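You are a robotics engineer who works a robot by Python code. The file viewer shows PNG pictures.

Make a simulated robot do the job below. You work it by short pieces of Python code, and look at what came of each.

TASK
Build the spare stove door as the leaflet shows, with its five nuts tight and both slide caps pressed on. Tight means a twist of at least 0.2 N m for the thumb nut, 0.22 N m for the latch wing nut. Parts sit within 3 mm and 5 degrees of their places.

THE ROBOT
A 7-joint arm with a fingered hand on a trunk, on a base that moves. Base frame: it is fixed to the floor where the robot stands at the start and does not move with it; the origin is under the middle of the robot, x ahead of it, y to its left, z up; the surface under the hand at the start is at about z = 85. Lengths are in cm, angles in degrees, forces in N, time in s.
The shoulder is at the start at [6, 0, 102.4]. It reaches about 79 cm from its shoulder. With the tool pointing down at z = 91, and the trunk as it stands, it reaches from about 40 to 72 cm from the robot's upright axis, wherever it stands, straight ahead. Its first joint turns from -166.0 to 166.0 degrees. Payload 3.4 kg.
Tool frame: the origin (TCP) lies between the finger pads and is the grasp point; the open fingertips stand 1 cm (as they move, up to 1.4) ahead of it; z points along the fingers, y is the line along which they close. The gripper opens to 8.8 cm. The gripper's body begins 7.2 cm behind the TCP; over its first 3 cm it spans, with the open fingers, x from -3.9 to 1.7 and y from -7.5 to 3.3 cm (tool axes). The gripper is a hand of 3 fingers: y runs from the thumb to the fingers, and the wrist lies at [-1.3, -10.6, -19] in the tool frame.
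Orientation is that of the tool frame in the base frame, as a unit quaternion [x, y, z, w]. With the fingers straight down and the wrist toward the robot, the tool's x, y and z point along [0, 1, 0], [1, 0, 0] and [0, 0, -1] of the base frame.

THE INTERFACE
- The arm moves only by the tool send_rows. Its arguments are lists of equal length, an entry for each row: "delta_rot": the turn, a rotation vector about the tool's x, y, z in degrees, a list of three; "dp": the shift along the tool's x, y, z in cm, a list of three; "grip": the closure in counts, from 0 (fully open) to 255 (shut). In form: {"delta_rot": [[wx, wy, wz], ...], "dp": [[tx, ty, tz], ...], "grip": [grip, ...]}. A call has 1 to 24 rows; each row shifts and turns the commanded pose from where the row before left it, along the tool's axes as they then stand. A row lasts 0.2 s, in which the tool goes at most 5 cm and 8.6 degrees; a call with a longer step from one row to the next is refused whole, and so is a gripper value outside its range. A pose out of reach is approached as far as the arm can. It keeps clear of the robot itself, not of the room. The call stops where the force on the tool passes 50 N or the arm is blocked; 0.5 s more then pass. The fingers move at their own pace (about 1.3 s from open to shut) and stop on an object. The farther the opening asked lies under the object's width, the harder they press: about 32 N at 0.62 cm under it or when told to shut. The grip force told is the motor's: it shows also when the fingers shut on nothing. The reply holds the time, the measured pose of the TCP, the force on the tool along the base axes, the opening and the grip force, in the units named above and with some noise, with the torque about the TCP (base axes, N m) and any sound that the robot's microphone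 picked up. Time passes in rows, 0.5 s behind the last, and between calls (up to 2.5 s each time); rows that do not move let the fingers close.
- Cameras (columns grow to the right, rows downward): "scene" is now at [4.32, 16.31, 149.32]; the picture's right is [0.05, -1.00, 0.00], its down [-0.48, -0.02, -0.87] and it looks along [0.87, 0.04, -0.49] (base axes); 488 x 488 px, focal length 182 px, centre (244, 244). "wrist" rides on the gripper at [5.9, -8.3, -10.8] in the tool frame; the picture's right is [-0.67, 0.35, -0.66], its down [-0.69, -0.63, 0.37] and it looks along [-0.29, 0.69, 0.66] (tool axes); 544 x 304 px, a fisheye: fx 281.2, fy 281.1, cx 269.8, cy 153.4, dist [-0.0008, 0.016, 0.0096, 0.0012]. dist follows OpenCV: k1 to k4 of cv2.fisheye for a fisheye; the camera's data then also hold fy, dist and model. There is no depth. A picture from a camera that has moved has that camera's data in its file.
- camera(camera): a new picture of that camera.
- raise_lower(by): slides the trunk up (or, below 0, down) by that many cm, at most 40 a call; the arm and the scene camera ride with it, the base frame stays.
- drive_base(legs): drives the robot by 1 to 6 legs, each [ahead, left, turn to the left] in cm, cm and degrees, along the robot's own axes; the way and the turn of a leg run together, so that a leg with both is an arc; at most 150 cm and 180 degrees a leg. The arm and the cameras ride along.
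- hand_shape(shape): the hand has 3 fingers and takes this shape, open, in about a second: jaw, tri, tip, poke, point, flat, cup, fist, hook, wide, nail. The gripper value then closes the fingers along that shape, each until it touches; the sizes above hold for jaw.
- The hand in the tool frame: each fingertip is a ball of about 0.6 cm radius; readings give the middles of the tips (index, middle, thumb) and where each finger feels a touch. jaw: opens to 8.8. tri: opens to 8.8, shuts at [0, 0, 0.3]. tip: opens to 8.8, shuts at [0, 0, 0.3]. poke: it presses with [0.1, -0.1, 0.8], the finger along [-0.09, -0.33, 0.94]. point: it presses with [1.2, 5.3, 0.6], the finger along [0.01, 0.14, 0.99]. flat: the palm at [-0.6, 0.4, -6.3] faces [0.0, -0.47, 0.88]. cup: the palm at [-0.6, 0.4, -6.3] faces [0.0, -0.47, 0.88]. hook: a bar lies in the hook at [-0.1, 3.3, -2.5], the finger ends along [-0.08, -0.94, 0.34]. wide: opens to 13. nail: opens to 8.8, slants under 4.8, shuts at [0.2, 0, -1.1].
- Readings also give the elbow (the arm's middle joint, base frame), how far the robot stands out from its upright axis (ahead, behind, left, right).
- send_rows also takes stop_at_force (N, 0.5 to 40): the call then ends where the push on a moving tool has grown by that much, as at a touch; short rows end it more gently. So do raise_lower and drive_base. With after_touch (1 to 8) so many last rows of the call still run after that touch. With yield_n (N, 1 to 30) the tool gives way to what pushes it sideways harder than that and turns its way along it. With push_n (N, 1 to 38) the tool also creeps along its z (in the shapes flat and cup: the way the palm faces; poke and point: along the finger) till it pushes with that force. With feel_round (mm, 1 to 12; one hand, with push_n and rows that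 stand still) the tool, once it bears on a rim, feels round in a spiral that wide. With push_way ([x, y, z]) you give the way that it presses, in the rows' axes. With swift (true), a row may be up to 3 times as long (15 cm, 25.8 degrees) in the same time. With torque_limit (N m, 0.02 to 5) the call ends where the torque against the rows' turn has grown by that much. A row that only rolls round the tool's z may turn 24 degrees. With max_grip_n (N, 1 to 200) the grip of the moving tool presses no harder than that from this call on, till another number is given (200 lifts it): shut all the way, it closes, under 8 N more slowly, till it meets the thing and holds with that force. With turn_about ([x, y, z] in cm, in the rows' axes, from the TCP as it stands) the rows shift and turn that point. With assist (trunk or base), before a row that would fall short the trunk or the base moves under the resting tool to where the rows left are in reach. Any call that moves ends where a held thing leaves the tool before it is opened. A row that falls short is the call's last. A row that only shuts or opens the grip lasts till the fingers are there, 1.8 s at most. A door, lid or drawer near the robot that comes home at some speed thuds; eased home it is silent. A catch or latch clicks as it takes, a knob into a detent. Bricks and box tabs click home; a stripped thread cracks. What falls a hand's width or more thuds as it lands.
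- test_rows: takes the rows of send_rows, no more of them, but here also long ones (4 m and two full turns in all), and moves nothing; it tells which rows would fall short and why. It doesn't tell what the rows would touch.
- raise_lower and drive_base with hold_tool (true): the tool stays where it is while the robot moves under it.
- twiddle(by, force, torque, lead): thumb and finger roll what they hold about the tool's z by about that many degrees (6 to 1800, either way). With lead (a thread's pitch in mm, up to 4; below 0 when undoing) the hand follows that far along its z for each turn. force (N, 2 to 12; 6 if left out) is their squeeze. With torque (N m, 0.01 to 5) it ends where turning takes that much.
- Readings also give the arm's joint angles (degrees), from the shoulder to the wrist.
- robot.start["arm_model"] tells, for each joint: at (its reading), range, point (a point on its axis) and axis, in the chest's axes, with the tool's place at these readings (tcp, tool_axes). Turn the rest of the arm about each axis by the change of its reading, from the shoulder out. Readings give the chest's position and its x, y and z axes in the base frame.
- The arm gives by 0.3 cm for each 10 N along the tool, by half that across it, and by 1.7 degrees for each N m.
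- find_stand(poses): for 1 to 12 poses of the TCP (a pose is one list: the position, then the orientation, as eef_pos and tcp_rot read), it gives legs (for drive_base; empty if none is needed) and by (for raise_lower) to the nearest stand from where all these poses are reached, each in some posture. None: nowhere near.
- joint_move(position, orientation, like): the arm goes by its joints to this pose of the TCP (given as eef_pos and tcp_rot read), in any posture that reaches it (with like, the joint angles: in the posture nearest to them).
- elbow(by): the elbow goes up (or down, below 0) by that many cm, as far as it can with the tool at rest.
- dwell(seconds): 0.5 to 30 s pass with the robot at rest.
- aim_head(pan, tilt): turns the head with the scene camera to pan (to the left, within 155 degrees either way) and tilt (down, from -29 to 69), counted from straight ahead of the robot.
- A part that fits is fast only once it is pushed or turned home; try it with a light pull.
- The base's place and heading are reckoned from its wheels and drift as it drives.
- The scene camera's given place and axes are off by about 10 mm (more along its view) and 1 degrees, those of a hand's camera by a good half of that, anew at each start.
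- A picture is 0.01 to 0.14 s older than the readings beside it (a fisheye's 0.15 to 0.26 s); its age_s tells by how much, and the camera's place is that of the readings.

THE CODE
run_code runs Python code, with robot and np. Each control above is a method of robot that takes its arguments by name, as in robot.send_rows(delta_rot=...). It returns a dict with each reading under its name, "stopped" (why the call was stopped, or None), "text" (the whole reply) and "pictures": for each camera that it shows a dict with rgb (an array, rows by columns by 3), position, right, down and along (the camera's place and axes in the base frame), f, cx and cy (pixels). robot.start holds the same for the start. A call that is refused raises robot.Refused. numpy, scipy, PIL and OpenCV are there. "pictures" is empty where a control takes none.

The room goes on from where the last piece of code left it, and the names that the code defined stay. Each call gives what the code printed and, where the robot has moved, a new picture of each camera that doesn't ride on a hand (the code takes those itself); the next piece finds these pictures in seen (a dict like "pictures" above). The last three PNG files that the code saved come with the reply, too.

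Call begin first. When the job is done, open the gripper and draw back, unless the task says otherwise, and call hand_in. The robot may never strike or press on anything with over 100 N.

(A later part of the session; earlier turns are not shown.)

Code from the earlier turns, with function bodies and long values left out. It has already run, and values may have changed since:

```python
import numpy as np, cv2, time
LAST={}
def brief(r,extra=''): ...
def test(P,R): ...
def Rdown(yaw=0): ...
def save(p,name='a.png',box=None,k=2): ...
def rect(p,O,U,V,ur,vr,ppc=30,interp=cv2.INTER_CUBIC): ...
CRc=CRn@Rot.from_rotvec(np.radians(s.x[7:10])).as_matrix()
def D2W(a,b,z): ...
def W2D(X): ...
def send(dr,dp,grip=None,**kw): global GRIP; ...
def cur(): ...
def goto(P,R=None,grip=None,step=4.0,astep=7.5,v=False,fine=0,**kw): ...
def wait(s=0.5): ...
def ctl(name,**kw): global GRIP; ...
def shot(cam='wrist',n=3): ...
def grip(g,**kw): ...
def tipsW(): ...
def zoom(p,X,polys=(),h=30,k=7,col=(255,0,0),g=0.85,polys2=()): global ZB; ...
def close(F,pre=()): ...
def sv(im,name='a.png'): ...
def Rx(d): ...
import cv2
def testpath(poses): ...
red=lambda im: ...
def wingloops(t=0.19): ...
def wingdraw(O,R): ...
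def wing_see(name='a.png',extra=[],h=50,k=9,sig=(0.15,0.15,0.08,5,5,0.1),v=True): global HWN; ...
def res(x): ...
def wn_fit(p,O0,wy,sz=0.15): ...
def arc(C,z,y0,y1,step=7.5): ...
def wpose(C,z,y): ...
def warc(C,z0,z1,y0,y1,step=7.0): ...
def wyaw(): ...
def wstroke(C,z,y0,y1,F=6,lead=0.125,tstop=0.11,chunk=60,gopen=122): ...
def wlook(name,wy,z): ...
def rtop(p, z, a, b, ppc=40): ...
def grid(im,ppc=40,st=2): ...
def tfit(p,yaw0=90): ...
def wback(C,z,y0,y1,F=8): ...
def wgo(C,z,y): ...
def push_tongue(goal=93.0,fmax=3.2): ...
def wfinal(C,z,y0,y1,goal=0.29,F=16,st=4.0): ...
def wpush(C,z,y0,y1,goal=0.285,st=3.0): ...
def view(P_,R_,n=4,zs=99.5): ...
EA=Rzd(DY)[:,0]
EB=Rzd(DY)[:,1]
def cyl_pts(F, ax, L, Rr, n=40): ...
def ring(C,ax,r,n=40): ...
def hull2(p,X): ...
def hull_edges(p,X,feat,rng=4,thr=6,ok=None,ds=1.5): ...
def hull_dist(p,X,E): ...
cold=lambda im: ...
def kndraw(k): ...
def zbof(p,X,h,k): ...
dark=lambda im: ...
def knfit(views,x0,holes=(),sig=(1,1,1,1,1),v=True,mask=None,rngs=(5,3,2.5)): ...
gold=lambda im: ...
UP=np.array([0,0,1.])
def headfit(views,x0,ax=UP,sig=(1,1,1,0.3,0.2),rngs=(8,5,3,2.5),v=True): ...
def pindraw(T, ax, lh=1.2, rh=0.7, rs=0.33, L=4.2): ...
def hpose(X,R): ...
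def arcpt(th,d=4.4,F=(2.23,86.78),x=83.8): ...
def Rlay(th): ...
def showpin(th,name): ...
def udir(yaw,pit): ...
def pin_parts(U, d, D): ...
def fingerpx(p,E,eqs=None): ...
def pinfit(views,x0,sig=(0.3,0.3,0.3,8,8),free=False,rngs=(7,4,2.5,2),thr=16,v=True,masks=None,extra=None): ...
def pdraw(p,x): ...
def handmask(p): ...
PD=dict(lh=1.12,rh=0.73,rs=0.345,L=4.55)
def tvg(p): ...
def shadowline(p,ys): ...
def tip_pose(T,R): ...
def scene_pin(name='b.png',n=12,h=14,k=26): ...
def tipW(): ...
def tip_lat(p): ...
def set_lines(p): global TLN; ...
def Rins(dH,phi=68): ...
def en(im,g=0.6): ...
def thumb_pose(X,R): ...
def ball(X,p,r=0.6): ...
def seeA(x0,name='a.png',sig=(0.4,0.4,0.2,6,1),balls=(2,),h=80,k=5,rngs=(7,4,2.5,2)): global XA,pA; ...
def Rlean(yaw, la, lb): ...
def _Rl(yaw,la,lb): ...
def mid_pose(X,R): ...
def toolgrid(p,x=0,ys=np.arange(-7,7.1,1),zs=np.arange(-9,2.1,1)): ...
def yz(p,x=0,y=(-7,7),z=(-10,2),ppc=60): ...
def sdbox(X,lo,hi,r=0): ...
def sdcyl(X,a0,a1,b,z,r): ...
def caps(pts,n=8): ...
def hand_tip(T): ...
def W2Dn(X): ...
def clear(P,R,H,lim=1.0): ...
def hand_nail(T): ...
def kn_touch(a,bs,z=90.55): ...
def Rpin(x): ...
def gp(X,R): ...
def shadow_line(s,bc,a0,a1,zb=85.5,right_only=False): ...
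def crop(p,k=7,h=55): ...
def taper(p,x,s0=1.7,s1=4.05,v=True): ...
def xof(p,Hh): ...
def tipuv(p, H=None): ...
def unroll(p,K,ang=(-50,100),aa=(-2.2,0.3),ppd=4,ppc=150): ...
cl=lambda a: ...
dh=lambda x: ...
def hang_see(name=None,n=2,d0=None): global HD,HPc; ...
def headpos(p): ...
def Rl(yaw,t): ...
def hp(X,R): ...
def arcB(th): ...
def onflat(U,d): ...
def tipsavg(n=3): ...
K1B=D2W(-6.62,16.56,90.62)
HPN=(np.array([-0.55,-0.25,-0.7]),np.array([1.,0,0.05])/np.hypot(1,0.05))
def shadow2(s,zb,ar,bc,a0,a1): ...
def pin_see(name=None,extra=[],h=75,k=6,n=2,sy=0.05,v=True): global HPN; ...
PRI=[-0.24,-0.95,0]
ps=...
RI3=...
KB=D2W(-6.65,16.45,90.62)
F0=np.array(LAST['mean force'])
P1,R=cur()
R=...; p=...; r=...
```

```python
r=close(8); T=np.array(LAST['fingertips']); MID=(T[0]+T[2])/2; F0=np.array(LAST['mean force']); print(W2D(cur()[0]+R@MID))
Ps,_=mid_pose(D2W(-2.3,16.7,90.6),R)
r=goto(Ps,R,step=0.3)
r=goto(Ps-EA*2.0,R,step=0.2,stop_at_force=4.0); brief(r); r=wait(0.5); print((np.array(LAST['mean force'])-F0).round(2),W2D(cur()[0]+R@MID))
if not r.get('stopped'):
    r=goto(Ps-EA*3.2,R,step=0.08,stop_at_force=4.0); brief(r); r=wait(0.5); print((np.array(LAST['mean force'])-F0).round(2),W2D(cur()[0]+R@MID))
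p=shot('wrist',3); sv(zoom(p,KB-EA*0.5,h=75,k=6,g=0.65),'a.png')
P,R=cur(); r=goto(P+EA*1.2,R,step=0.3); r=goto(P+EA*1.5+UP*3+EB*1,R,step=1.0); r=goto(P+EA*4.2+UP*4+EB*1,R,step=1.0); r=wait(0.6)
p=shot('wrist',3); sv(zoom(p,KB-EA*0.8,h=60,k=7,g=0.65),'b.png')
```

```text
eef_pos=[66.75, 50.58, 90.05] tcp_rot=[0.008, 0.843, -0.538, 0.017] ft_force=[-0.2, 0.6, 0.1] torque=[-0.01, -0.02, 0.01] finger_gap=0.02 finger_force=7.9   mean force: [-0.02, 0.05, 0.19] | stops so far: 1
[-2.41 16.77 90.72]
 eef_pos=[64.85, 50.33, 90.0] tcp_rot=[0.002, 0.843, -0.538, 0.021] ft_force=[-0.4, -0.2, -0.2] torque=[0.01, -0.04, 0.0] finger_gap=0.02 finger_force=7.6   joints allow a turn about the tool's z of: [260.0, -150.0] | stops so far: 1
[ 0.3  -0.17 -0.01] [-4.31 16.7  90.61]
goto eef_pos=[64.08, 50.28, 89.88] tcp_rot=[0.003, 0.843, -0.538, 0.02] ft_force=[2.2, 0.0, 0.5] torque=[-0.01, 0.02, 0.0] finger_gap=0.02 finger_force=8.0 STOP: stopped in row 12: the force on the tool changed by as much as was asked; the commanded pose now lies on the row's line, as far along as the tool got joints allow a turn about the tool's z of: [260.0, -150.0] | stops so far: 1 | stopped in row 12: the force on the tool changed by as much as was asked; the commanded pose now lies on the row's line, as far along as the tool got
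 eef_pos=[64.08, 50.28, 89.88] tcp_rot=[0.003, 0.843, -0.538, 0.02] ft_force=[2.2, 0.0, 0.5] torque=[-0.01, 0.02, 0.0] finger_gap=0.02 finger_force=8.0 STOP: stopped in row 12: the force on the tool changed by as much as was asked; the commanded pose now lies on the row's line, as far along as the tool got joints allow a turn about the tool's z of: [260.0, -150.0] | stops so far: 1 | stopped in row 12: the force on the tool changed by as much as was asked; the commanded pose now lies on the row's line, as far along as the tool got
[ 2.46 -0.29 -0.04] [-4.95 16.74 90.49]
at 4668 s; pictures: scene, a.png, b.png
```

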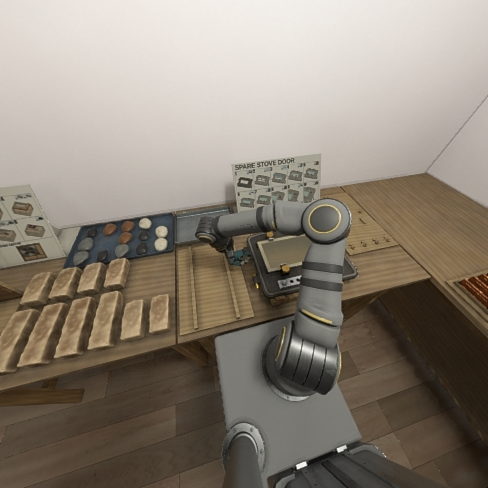

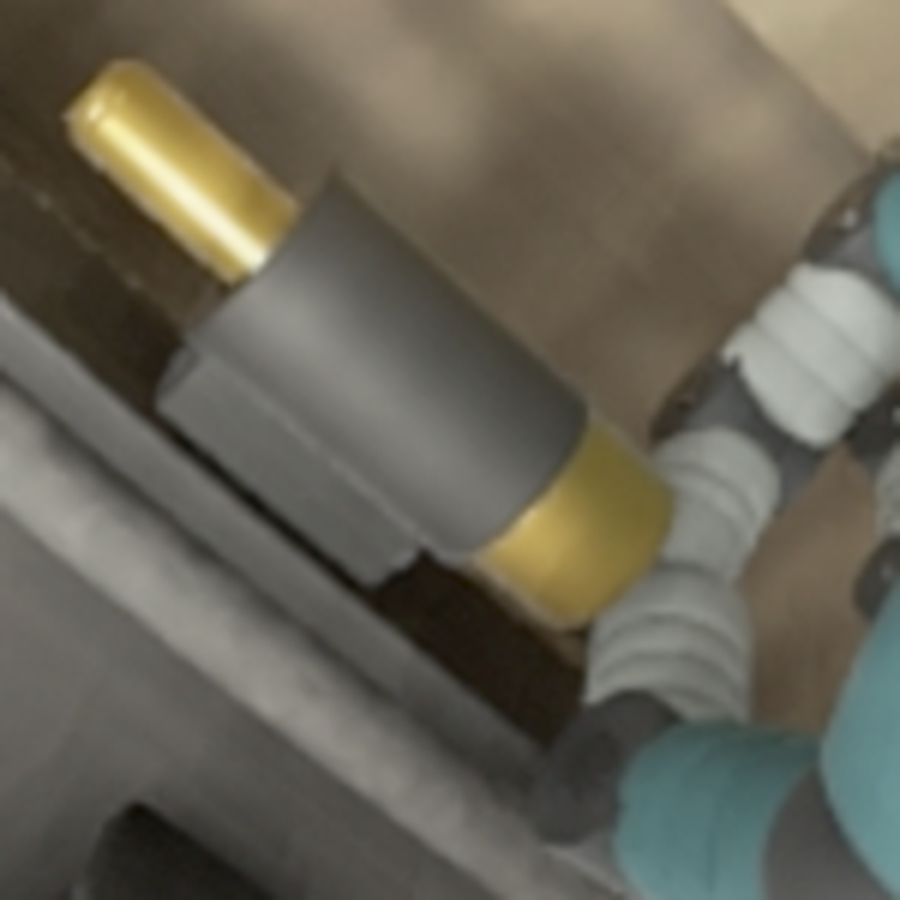

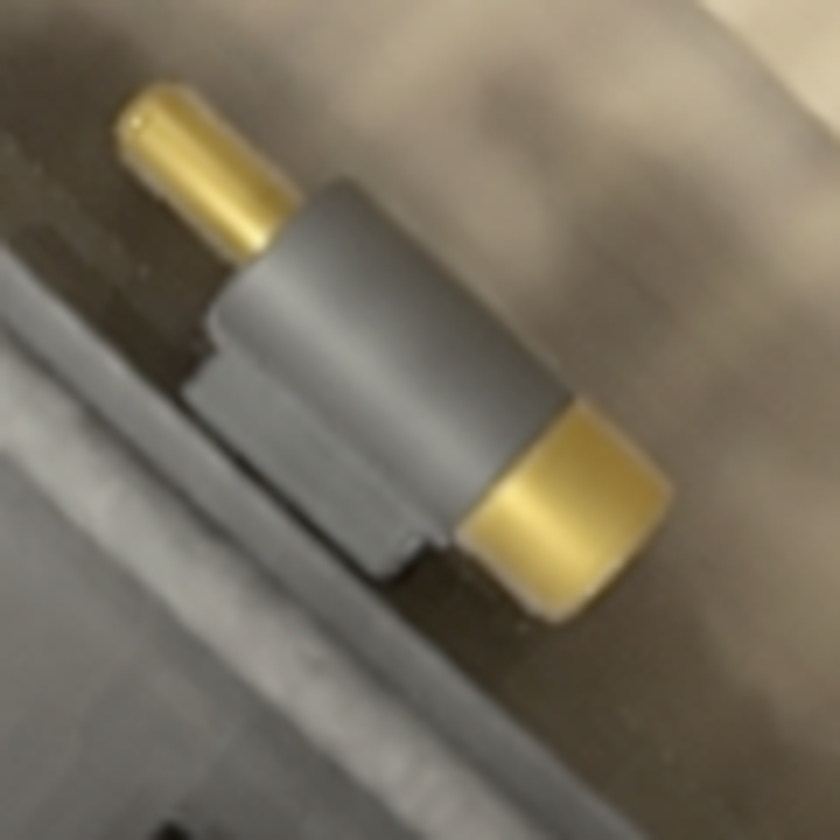

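```python
ps=[(D2W(0,19,100),Rins(np.array([1.,0,0]),25)),(D2W(0,16,105),Rdown(70)),(D2W(-2,8,106),Rdown(20))]
print(testpath(ps))
for q in ps: r=goto(*q,step=2.5,astep=7)
r=ctl('hand_shape',shape='jaw'); r=grip(0,max_grip_n=200)
def lookR(camdir,right):
    a=np.array(camdir,float);a/=np.linalg.norm(a); rr=np.array(right,float); rr-=a*(rr@a); rr/=np.linalg.norm(rr); return np.c_[rr,np.cross(a,rr),a]@CRc.T
Rv=Rdown(0)@Rx(-10)
r=goto(np.array([79,42,103.]),Rdown(-5),step=2.5,astep=6); r=wait(0.5); p=shot('wrist',4); save(en(p['rgb'],0.8),'a.png',k=2)
# leaflet plane
O=np.array([103.8,52.5,110.9]); eu=np.array([0,-1,0.]); ev=np.array([92-103.8,0,85-110.9]); ev/=np.linalg.norm(ev)
sv(en(np.asarray(rect(p,O,eu,ev,(0,24),(16,29),50,cv2.INTER_CUBIC)),0.8),'b.png')
```

```text
every row is in reach
fingertips at the last pose, as now bent (base frame): [[67.1, 43.1, 107.1], [67.1, 41.9, 110.9], [66.4, 42.6, 107.2]]
at 4677 s; pictures: scene, a.png, b.png
```

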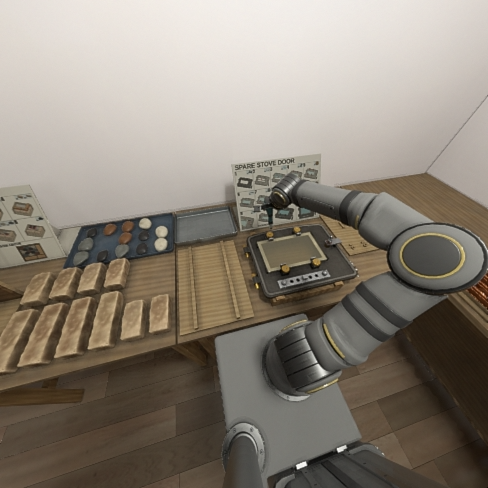

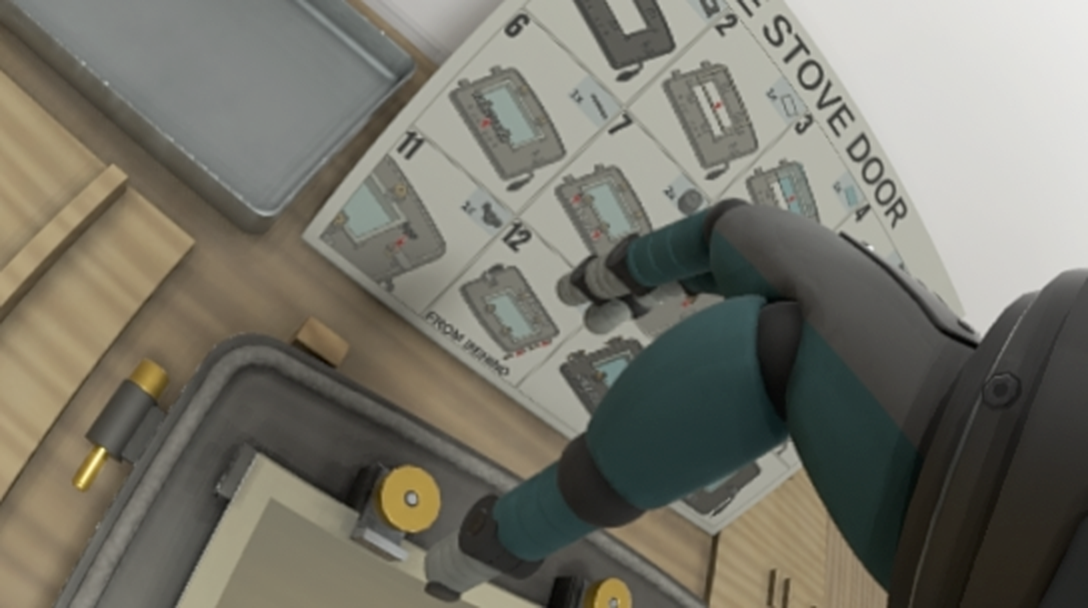

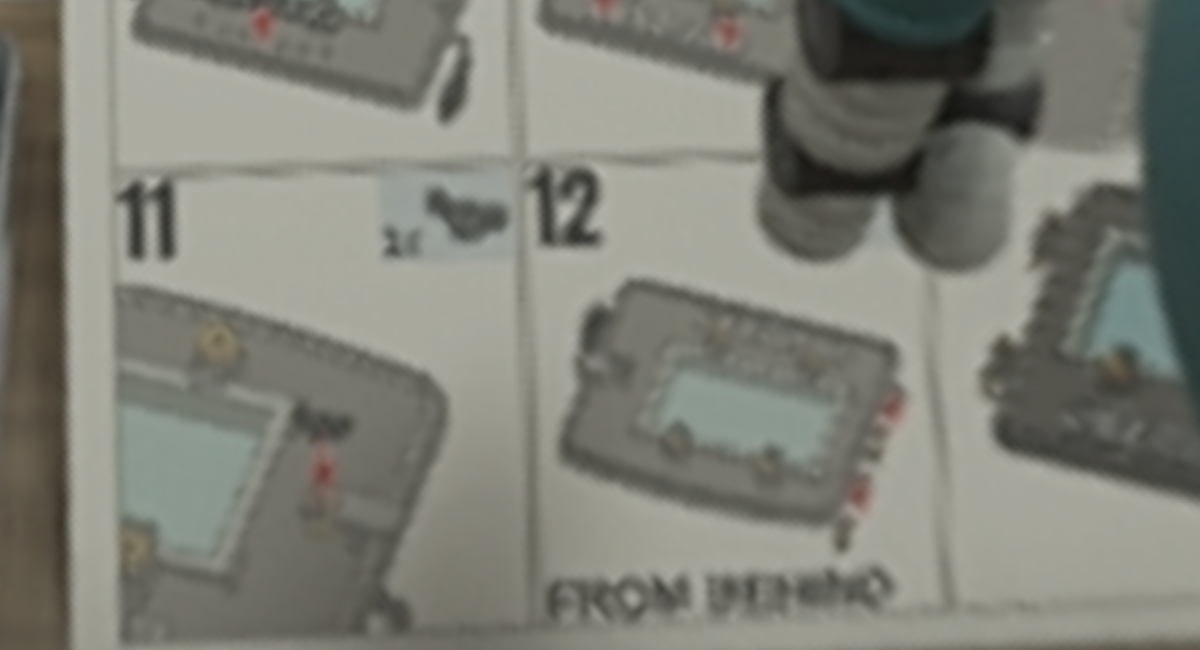

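```python
Rv=Rdown(-5)@Rx(-35)
Pv=np.array([72,30,113.]); print(test(Pv,Rv))
r=goto(np.array([74,36,110.]),Rdown(-5)@Rx(-10),step=2.5,astep=6); r=goto(Pv,Rv,step=2.5,astep=6); r=wait(0.5); p=shot('wrist',4); save(en(p['rgb'],0.8),'a.png',k=2); print(LAST['joint angles'])
pf=p
s=shot('scene',4); save(s,'b.png',box=(220,200,380,320),k=6)
```

```text
every row is in reach
fingertips at the last pose, as now bent (base frame): [[76.1, 30.1, 115.6], [76.1, 28.5, 115.6], [68.0, 30.2, 110.0]]
[138.6, 56.7, 116.3, 133.5, -81.3, 14.4, 34.0]
at 4681 s; pictures: scene, a.png, b.png
```

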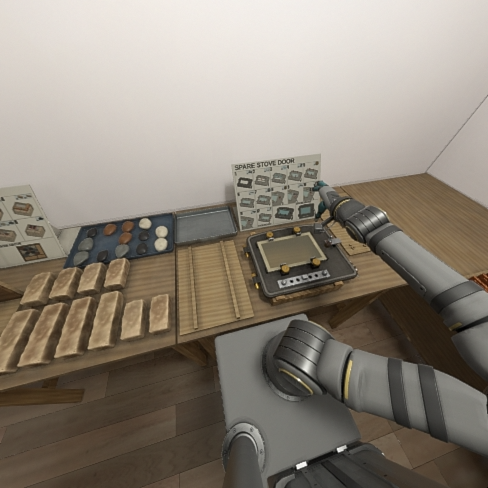

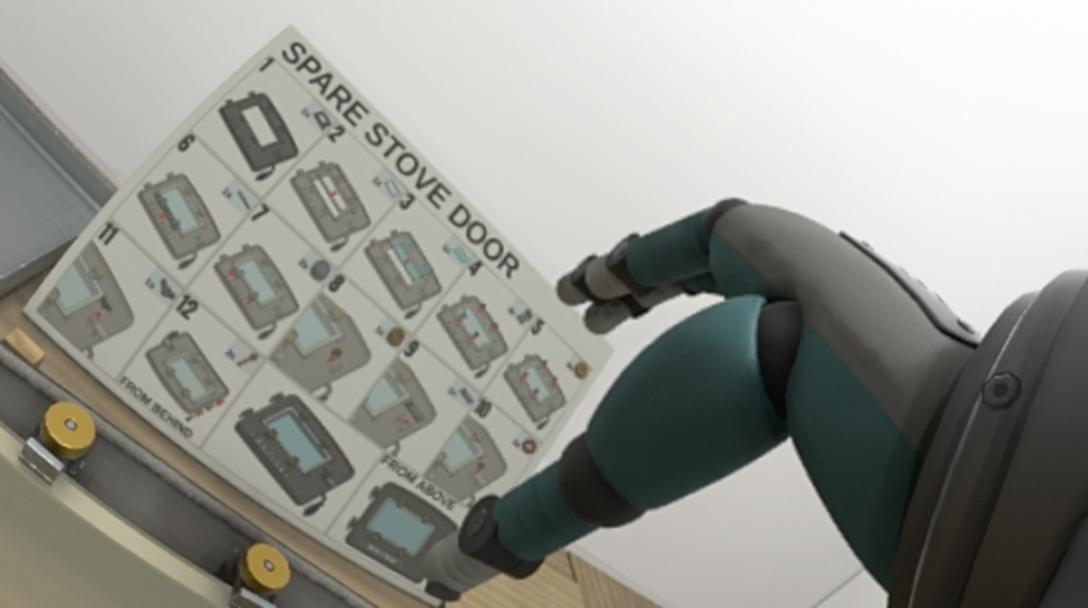

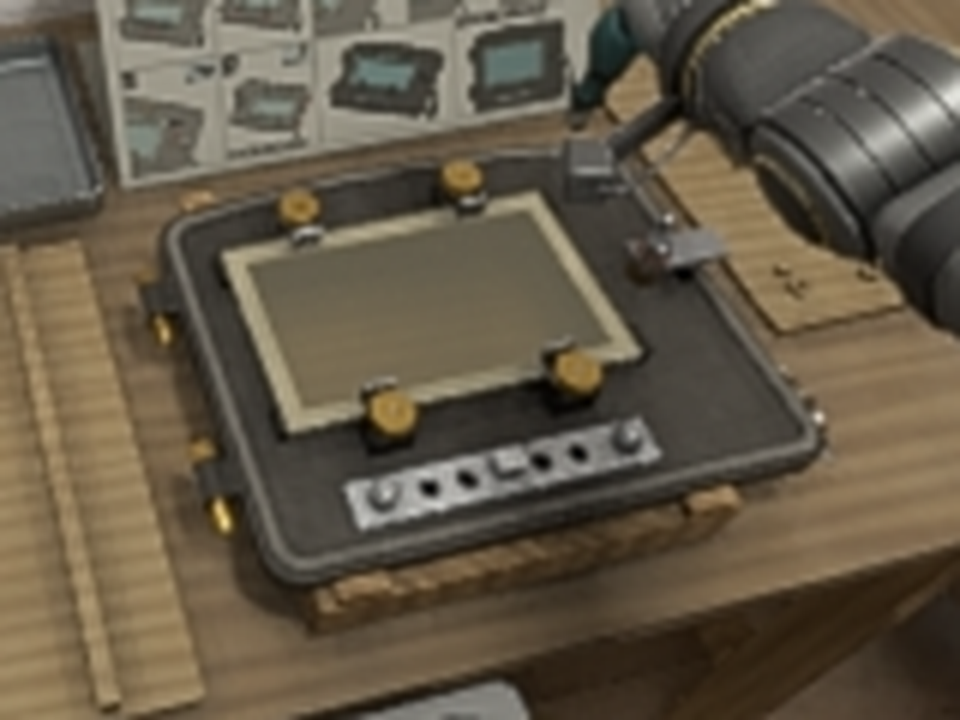

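```python
Rv=Rdown(-10)@Rx(28)
Pv=np.array([68,27,107.]); tx=testpath([(np.array([74,36,112.]),Rdown(-5)),(Pv,Rv)]); print(tx)
r=goto(np.array([74,36,112.]),Rdown(-5),step=2.5,astep=6)
if tx.startswith('every'):
    r=goto(Pv,Rv,step=2.5,astep=6); r=wait(0.5); p=shot('wrist',4); save(en(p['rgb'],0.8),'a.png',k=2); sv(en(rtop(p,92.0,(-15,15),(-22,20),24),0.8),'b.png')
r=goto(np.array([70,45,118.]),Rdown(0),step=3,astep=6); r=grip(0); r=wait(2); brief(r); print(LAST['joint angles'],LAST['elbow'])
s=shot('scene',4); save(s,'c.png',k=2)
```

```text
every row is in reach
fingertips at the last pose, as now bent (base frame): [[72.3, 26.8, 104.5], [72.0, 25.4, 104.4], [63.6, 27.8, 109.2]]
 eef_pos=[69.89, 45.16, 117.9] tcp_rot=[0.707, 0.707, -0.002, -0.001] ft_force=[-0.2, 0.0, 0.1] torque=[-0.01, -0.01, 0.02] finger_gap=8.57 finger_force=0.0   mean force: [-0.1, -0.16, -0.03] | stops so far: 1
[112.9, 41.0, 132.1, 110.1, -45.7, 65.6, 27.2] [31.51, 32.64, 129.35]
at 4689 s; pictures: scene, a.png, b.png, c.png
```

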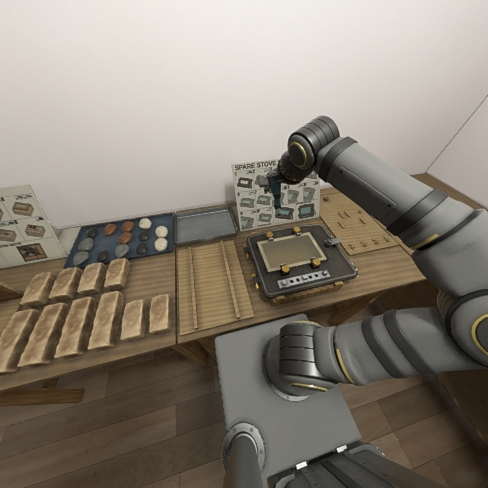

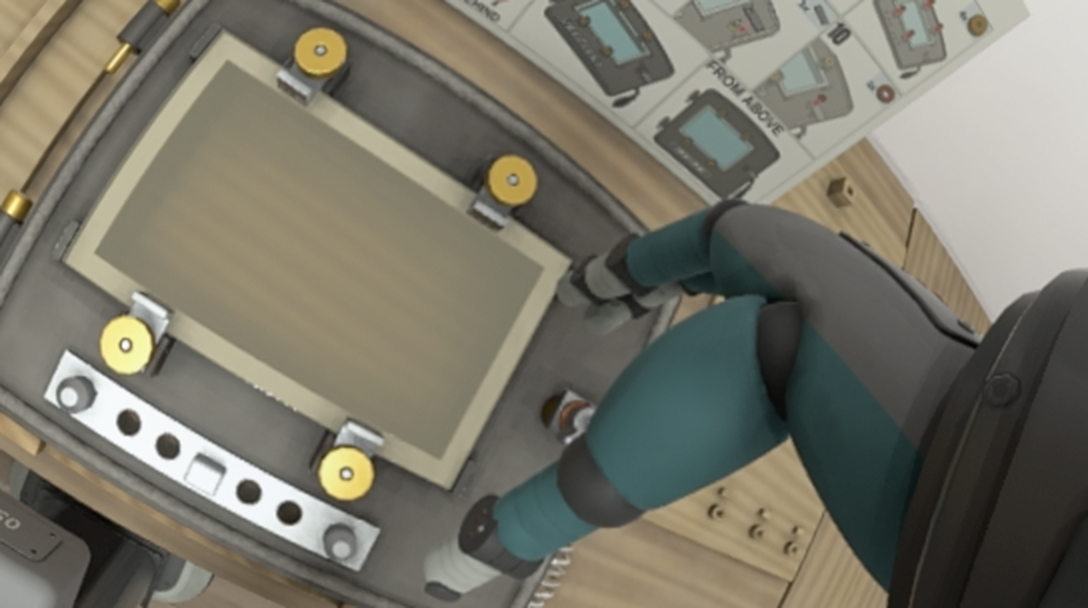

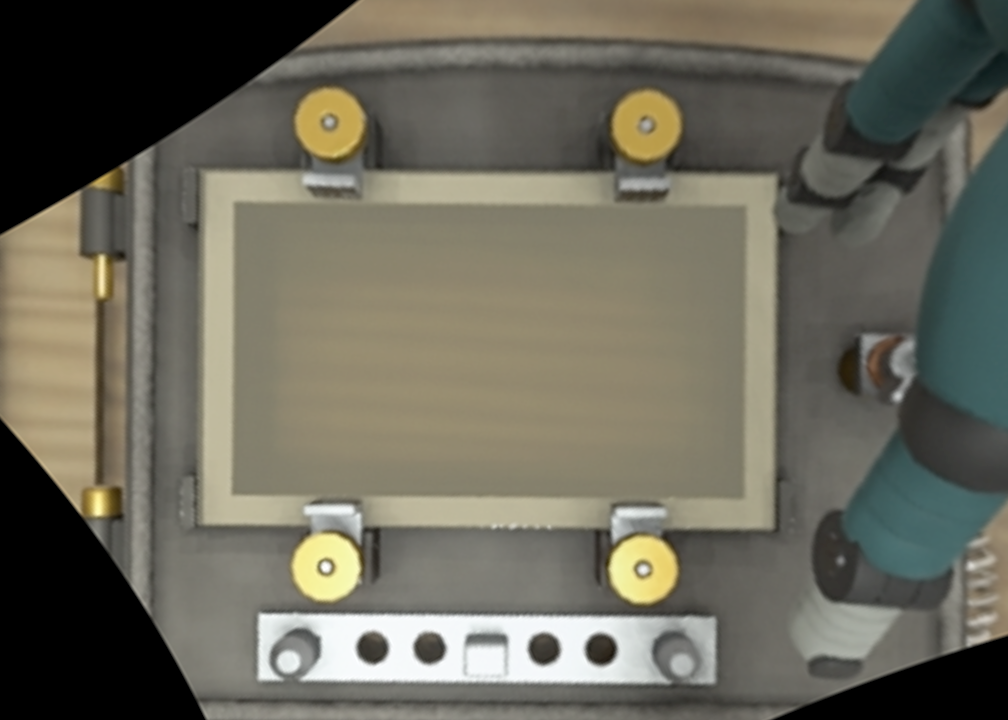

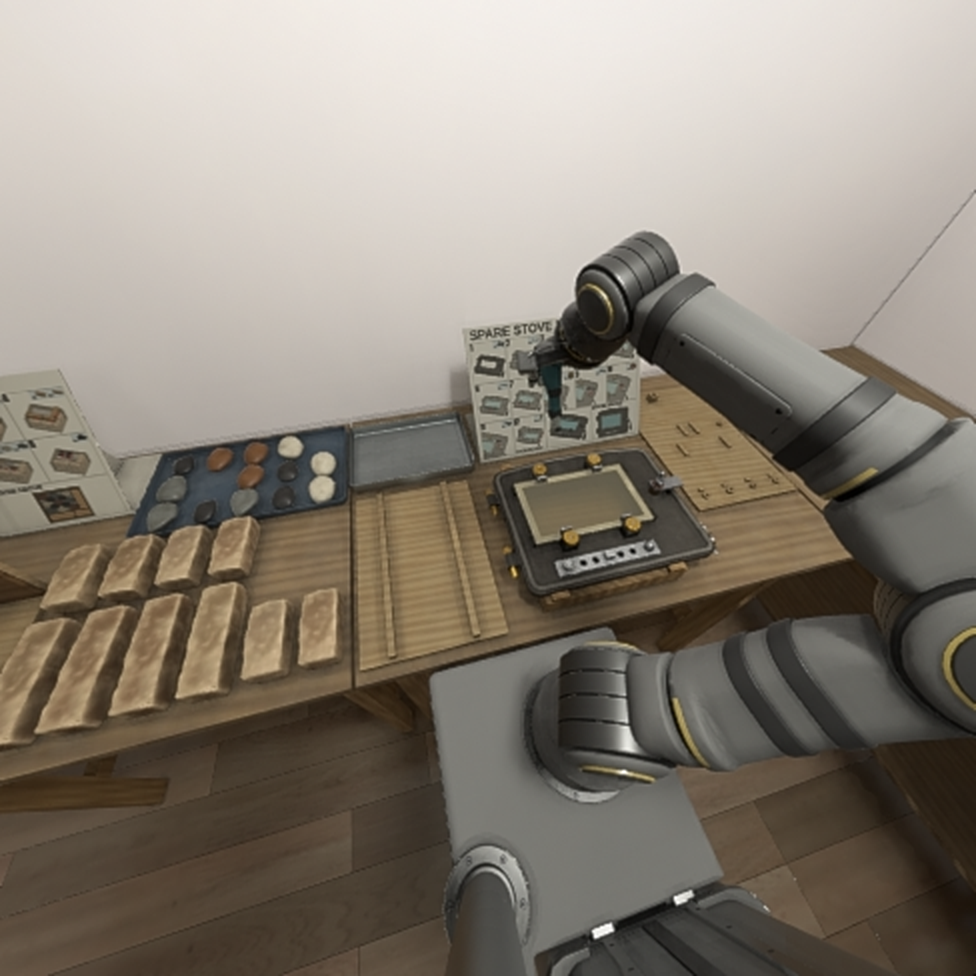

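Request:
hand_in()

```text
Handed in.
```

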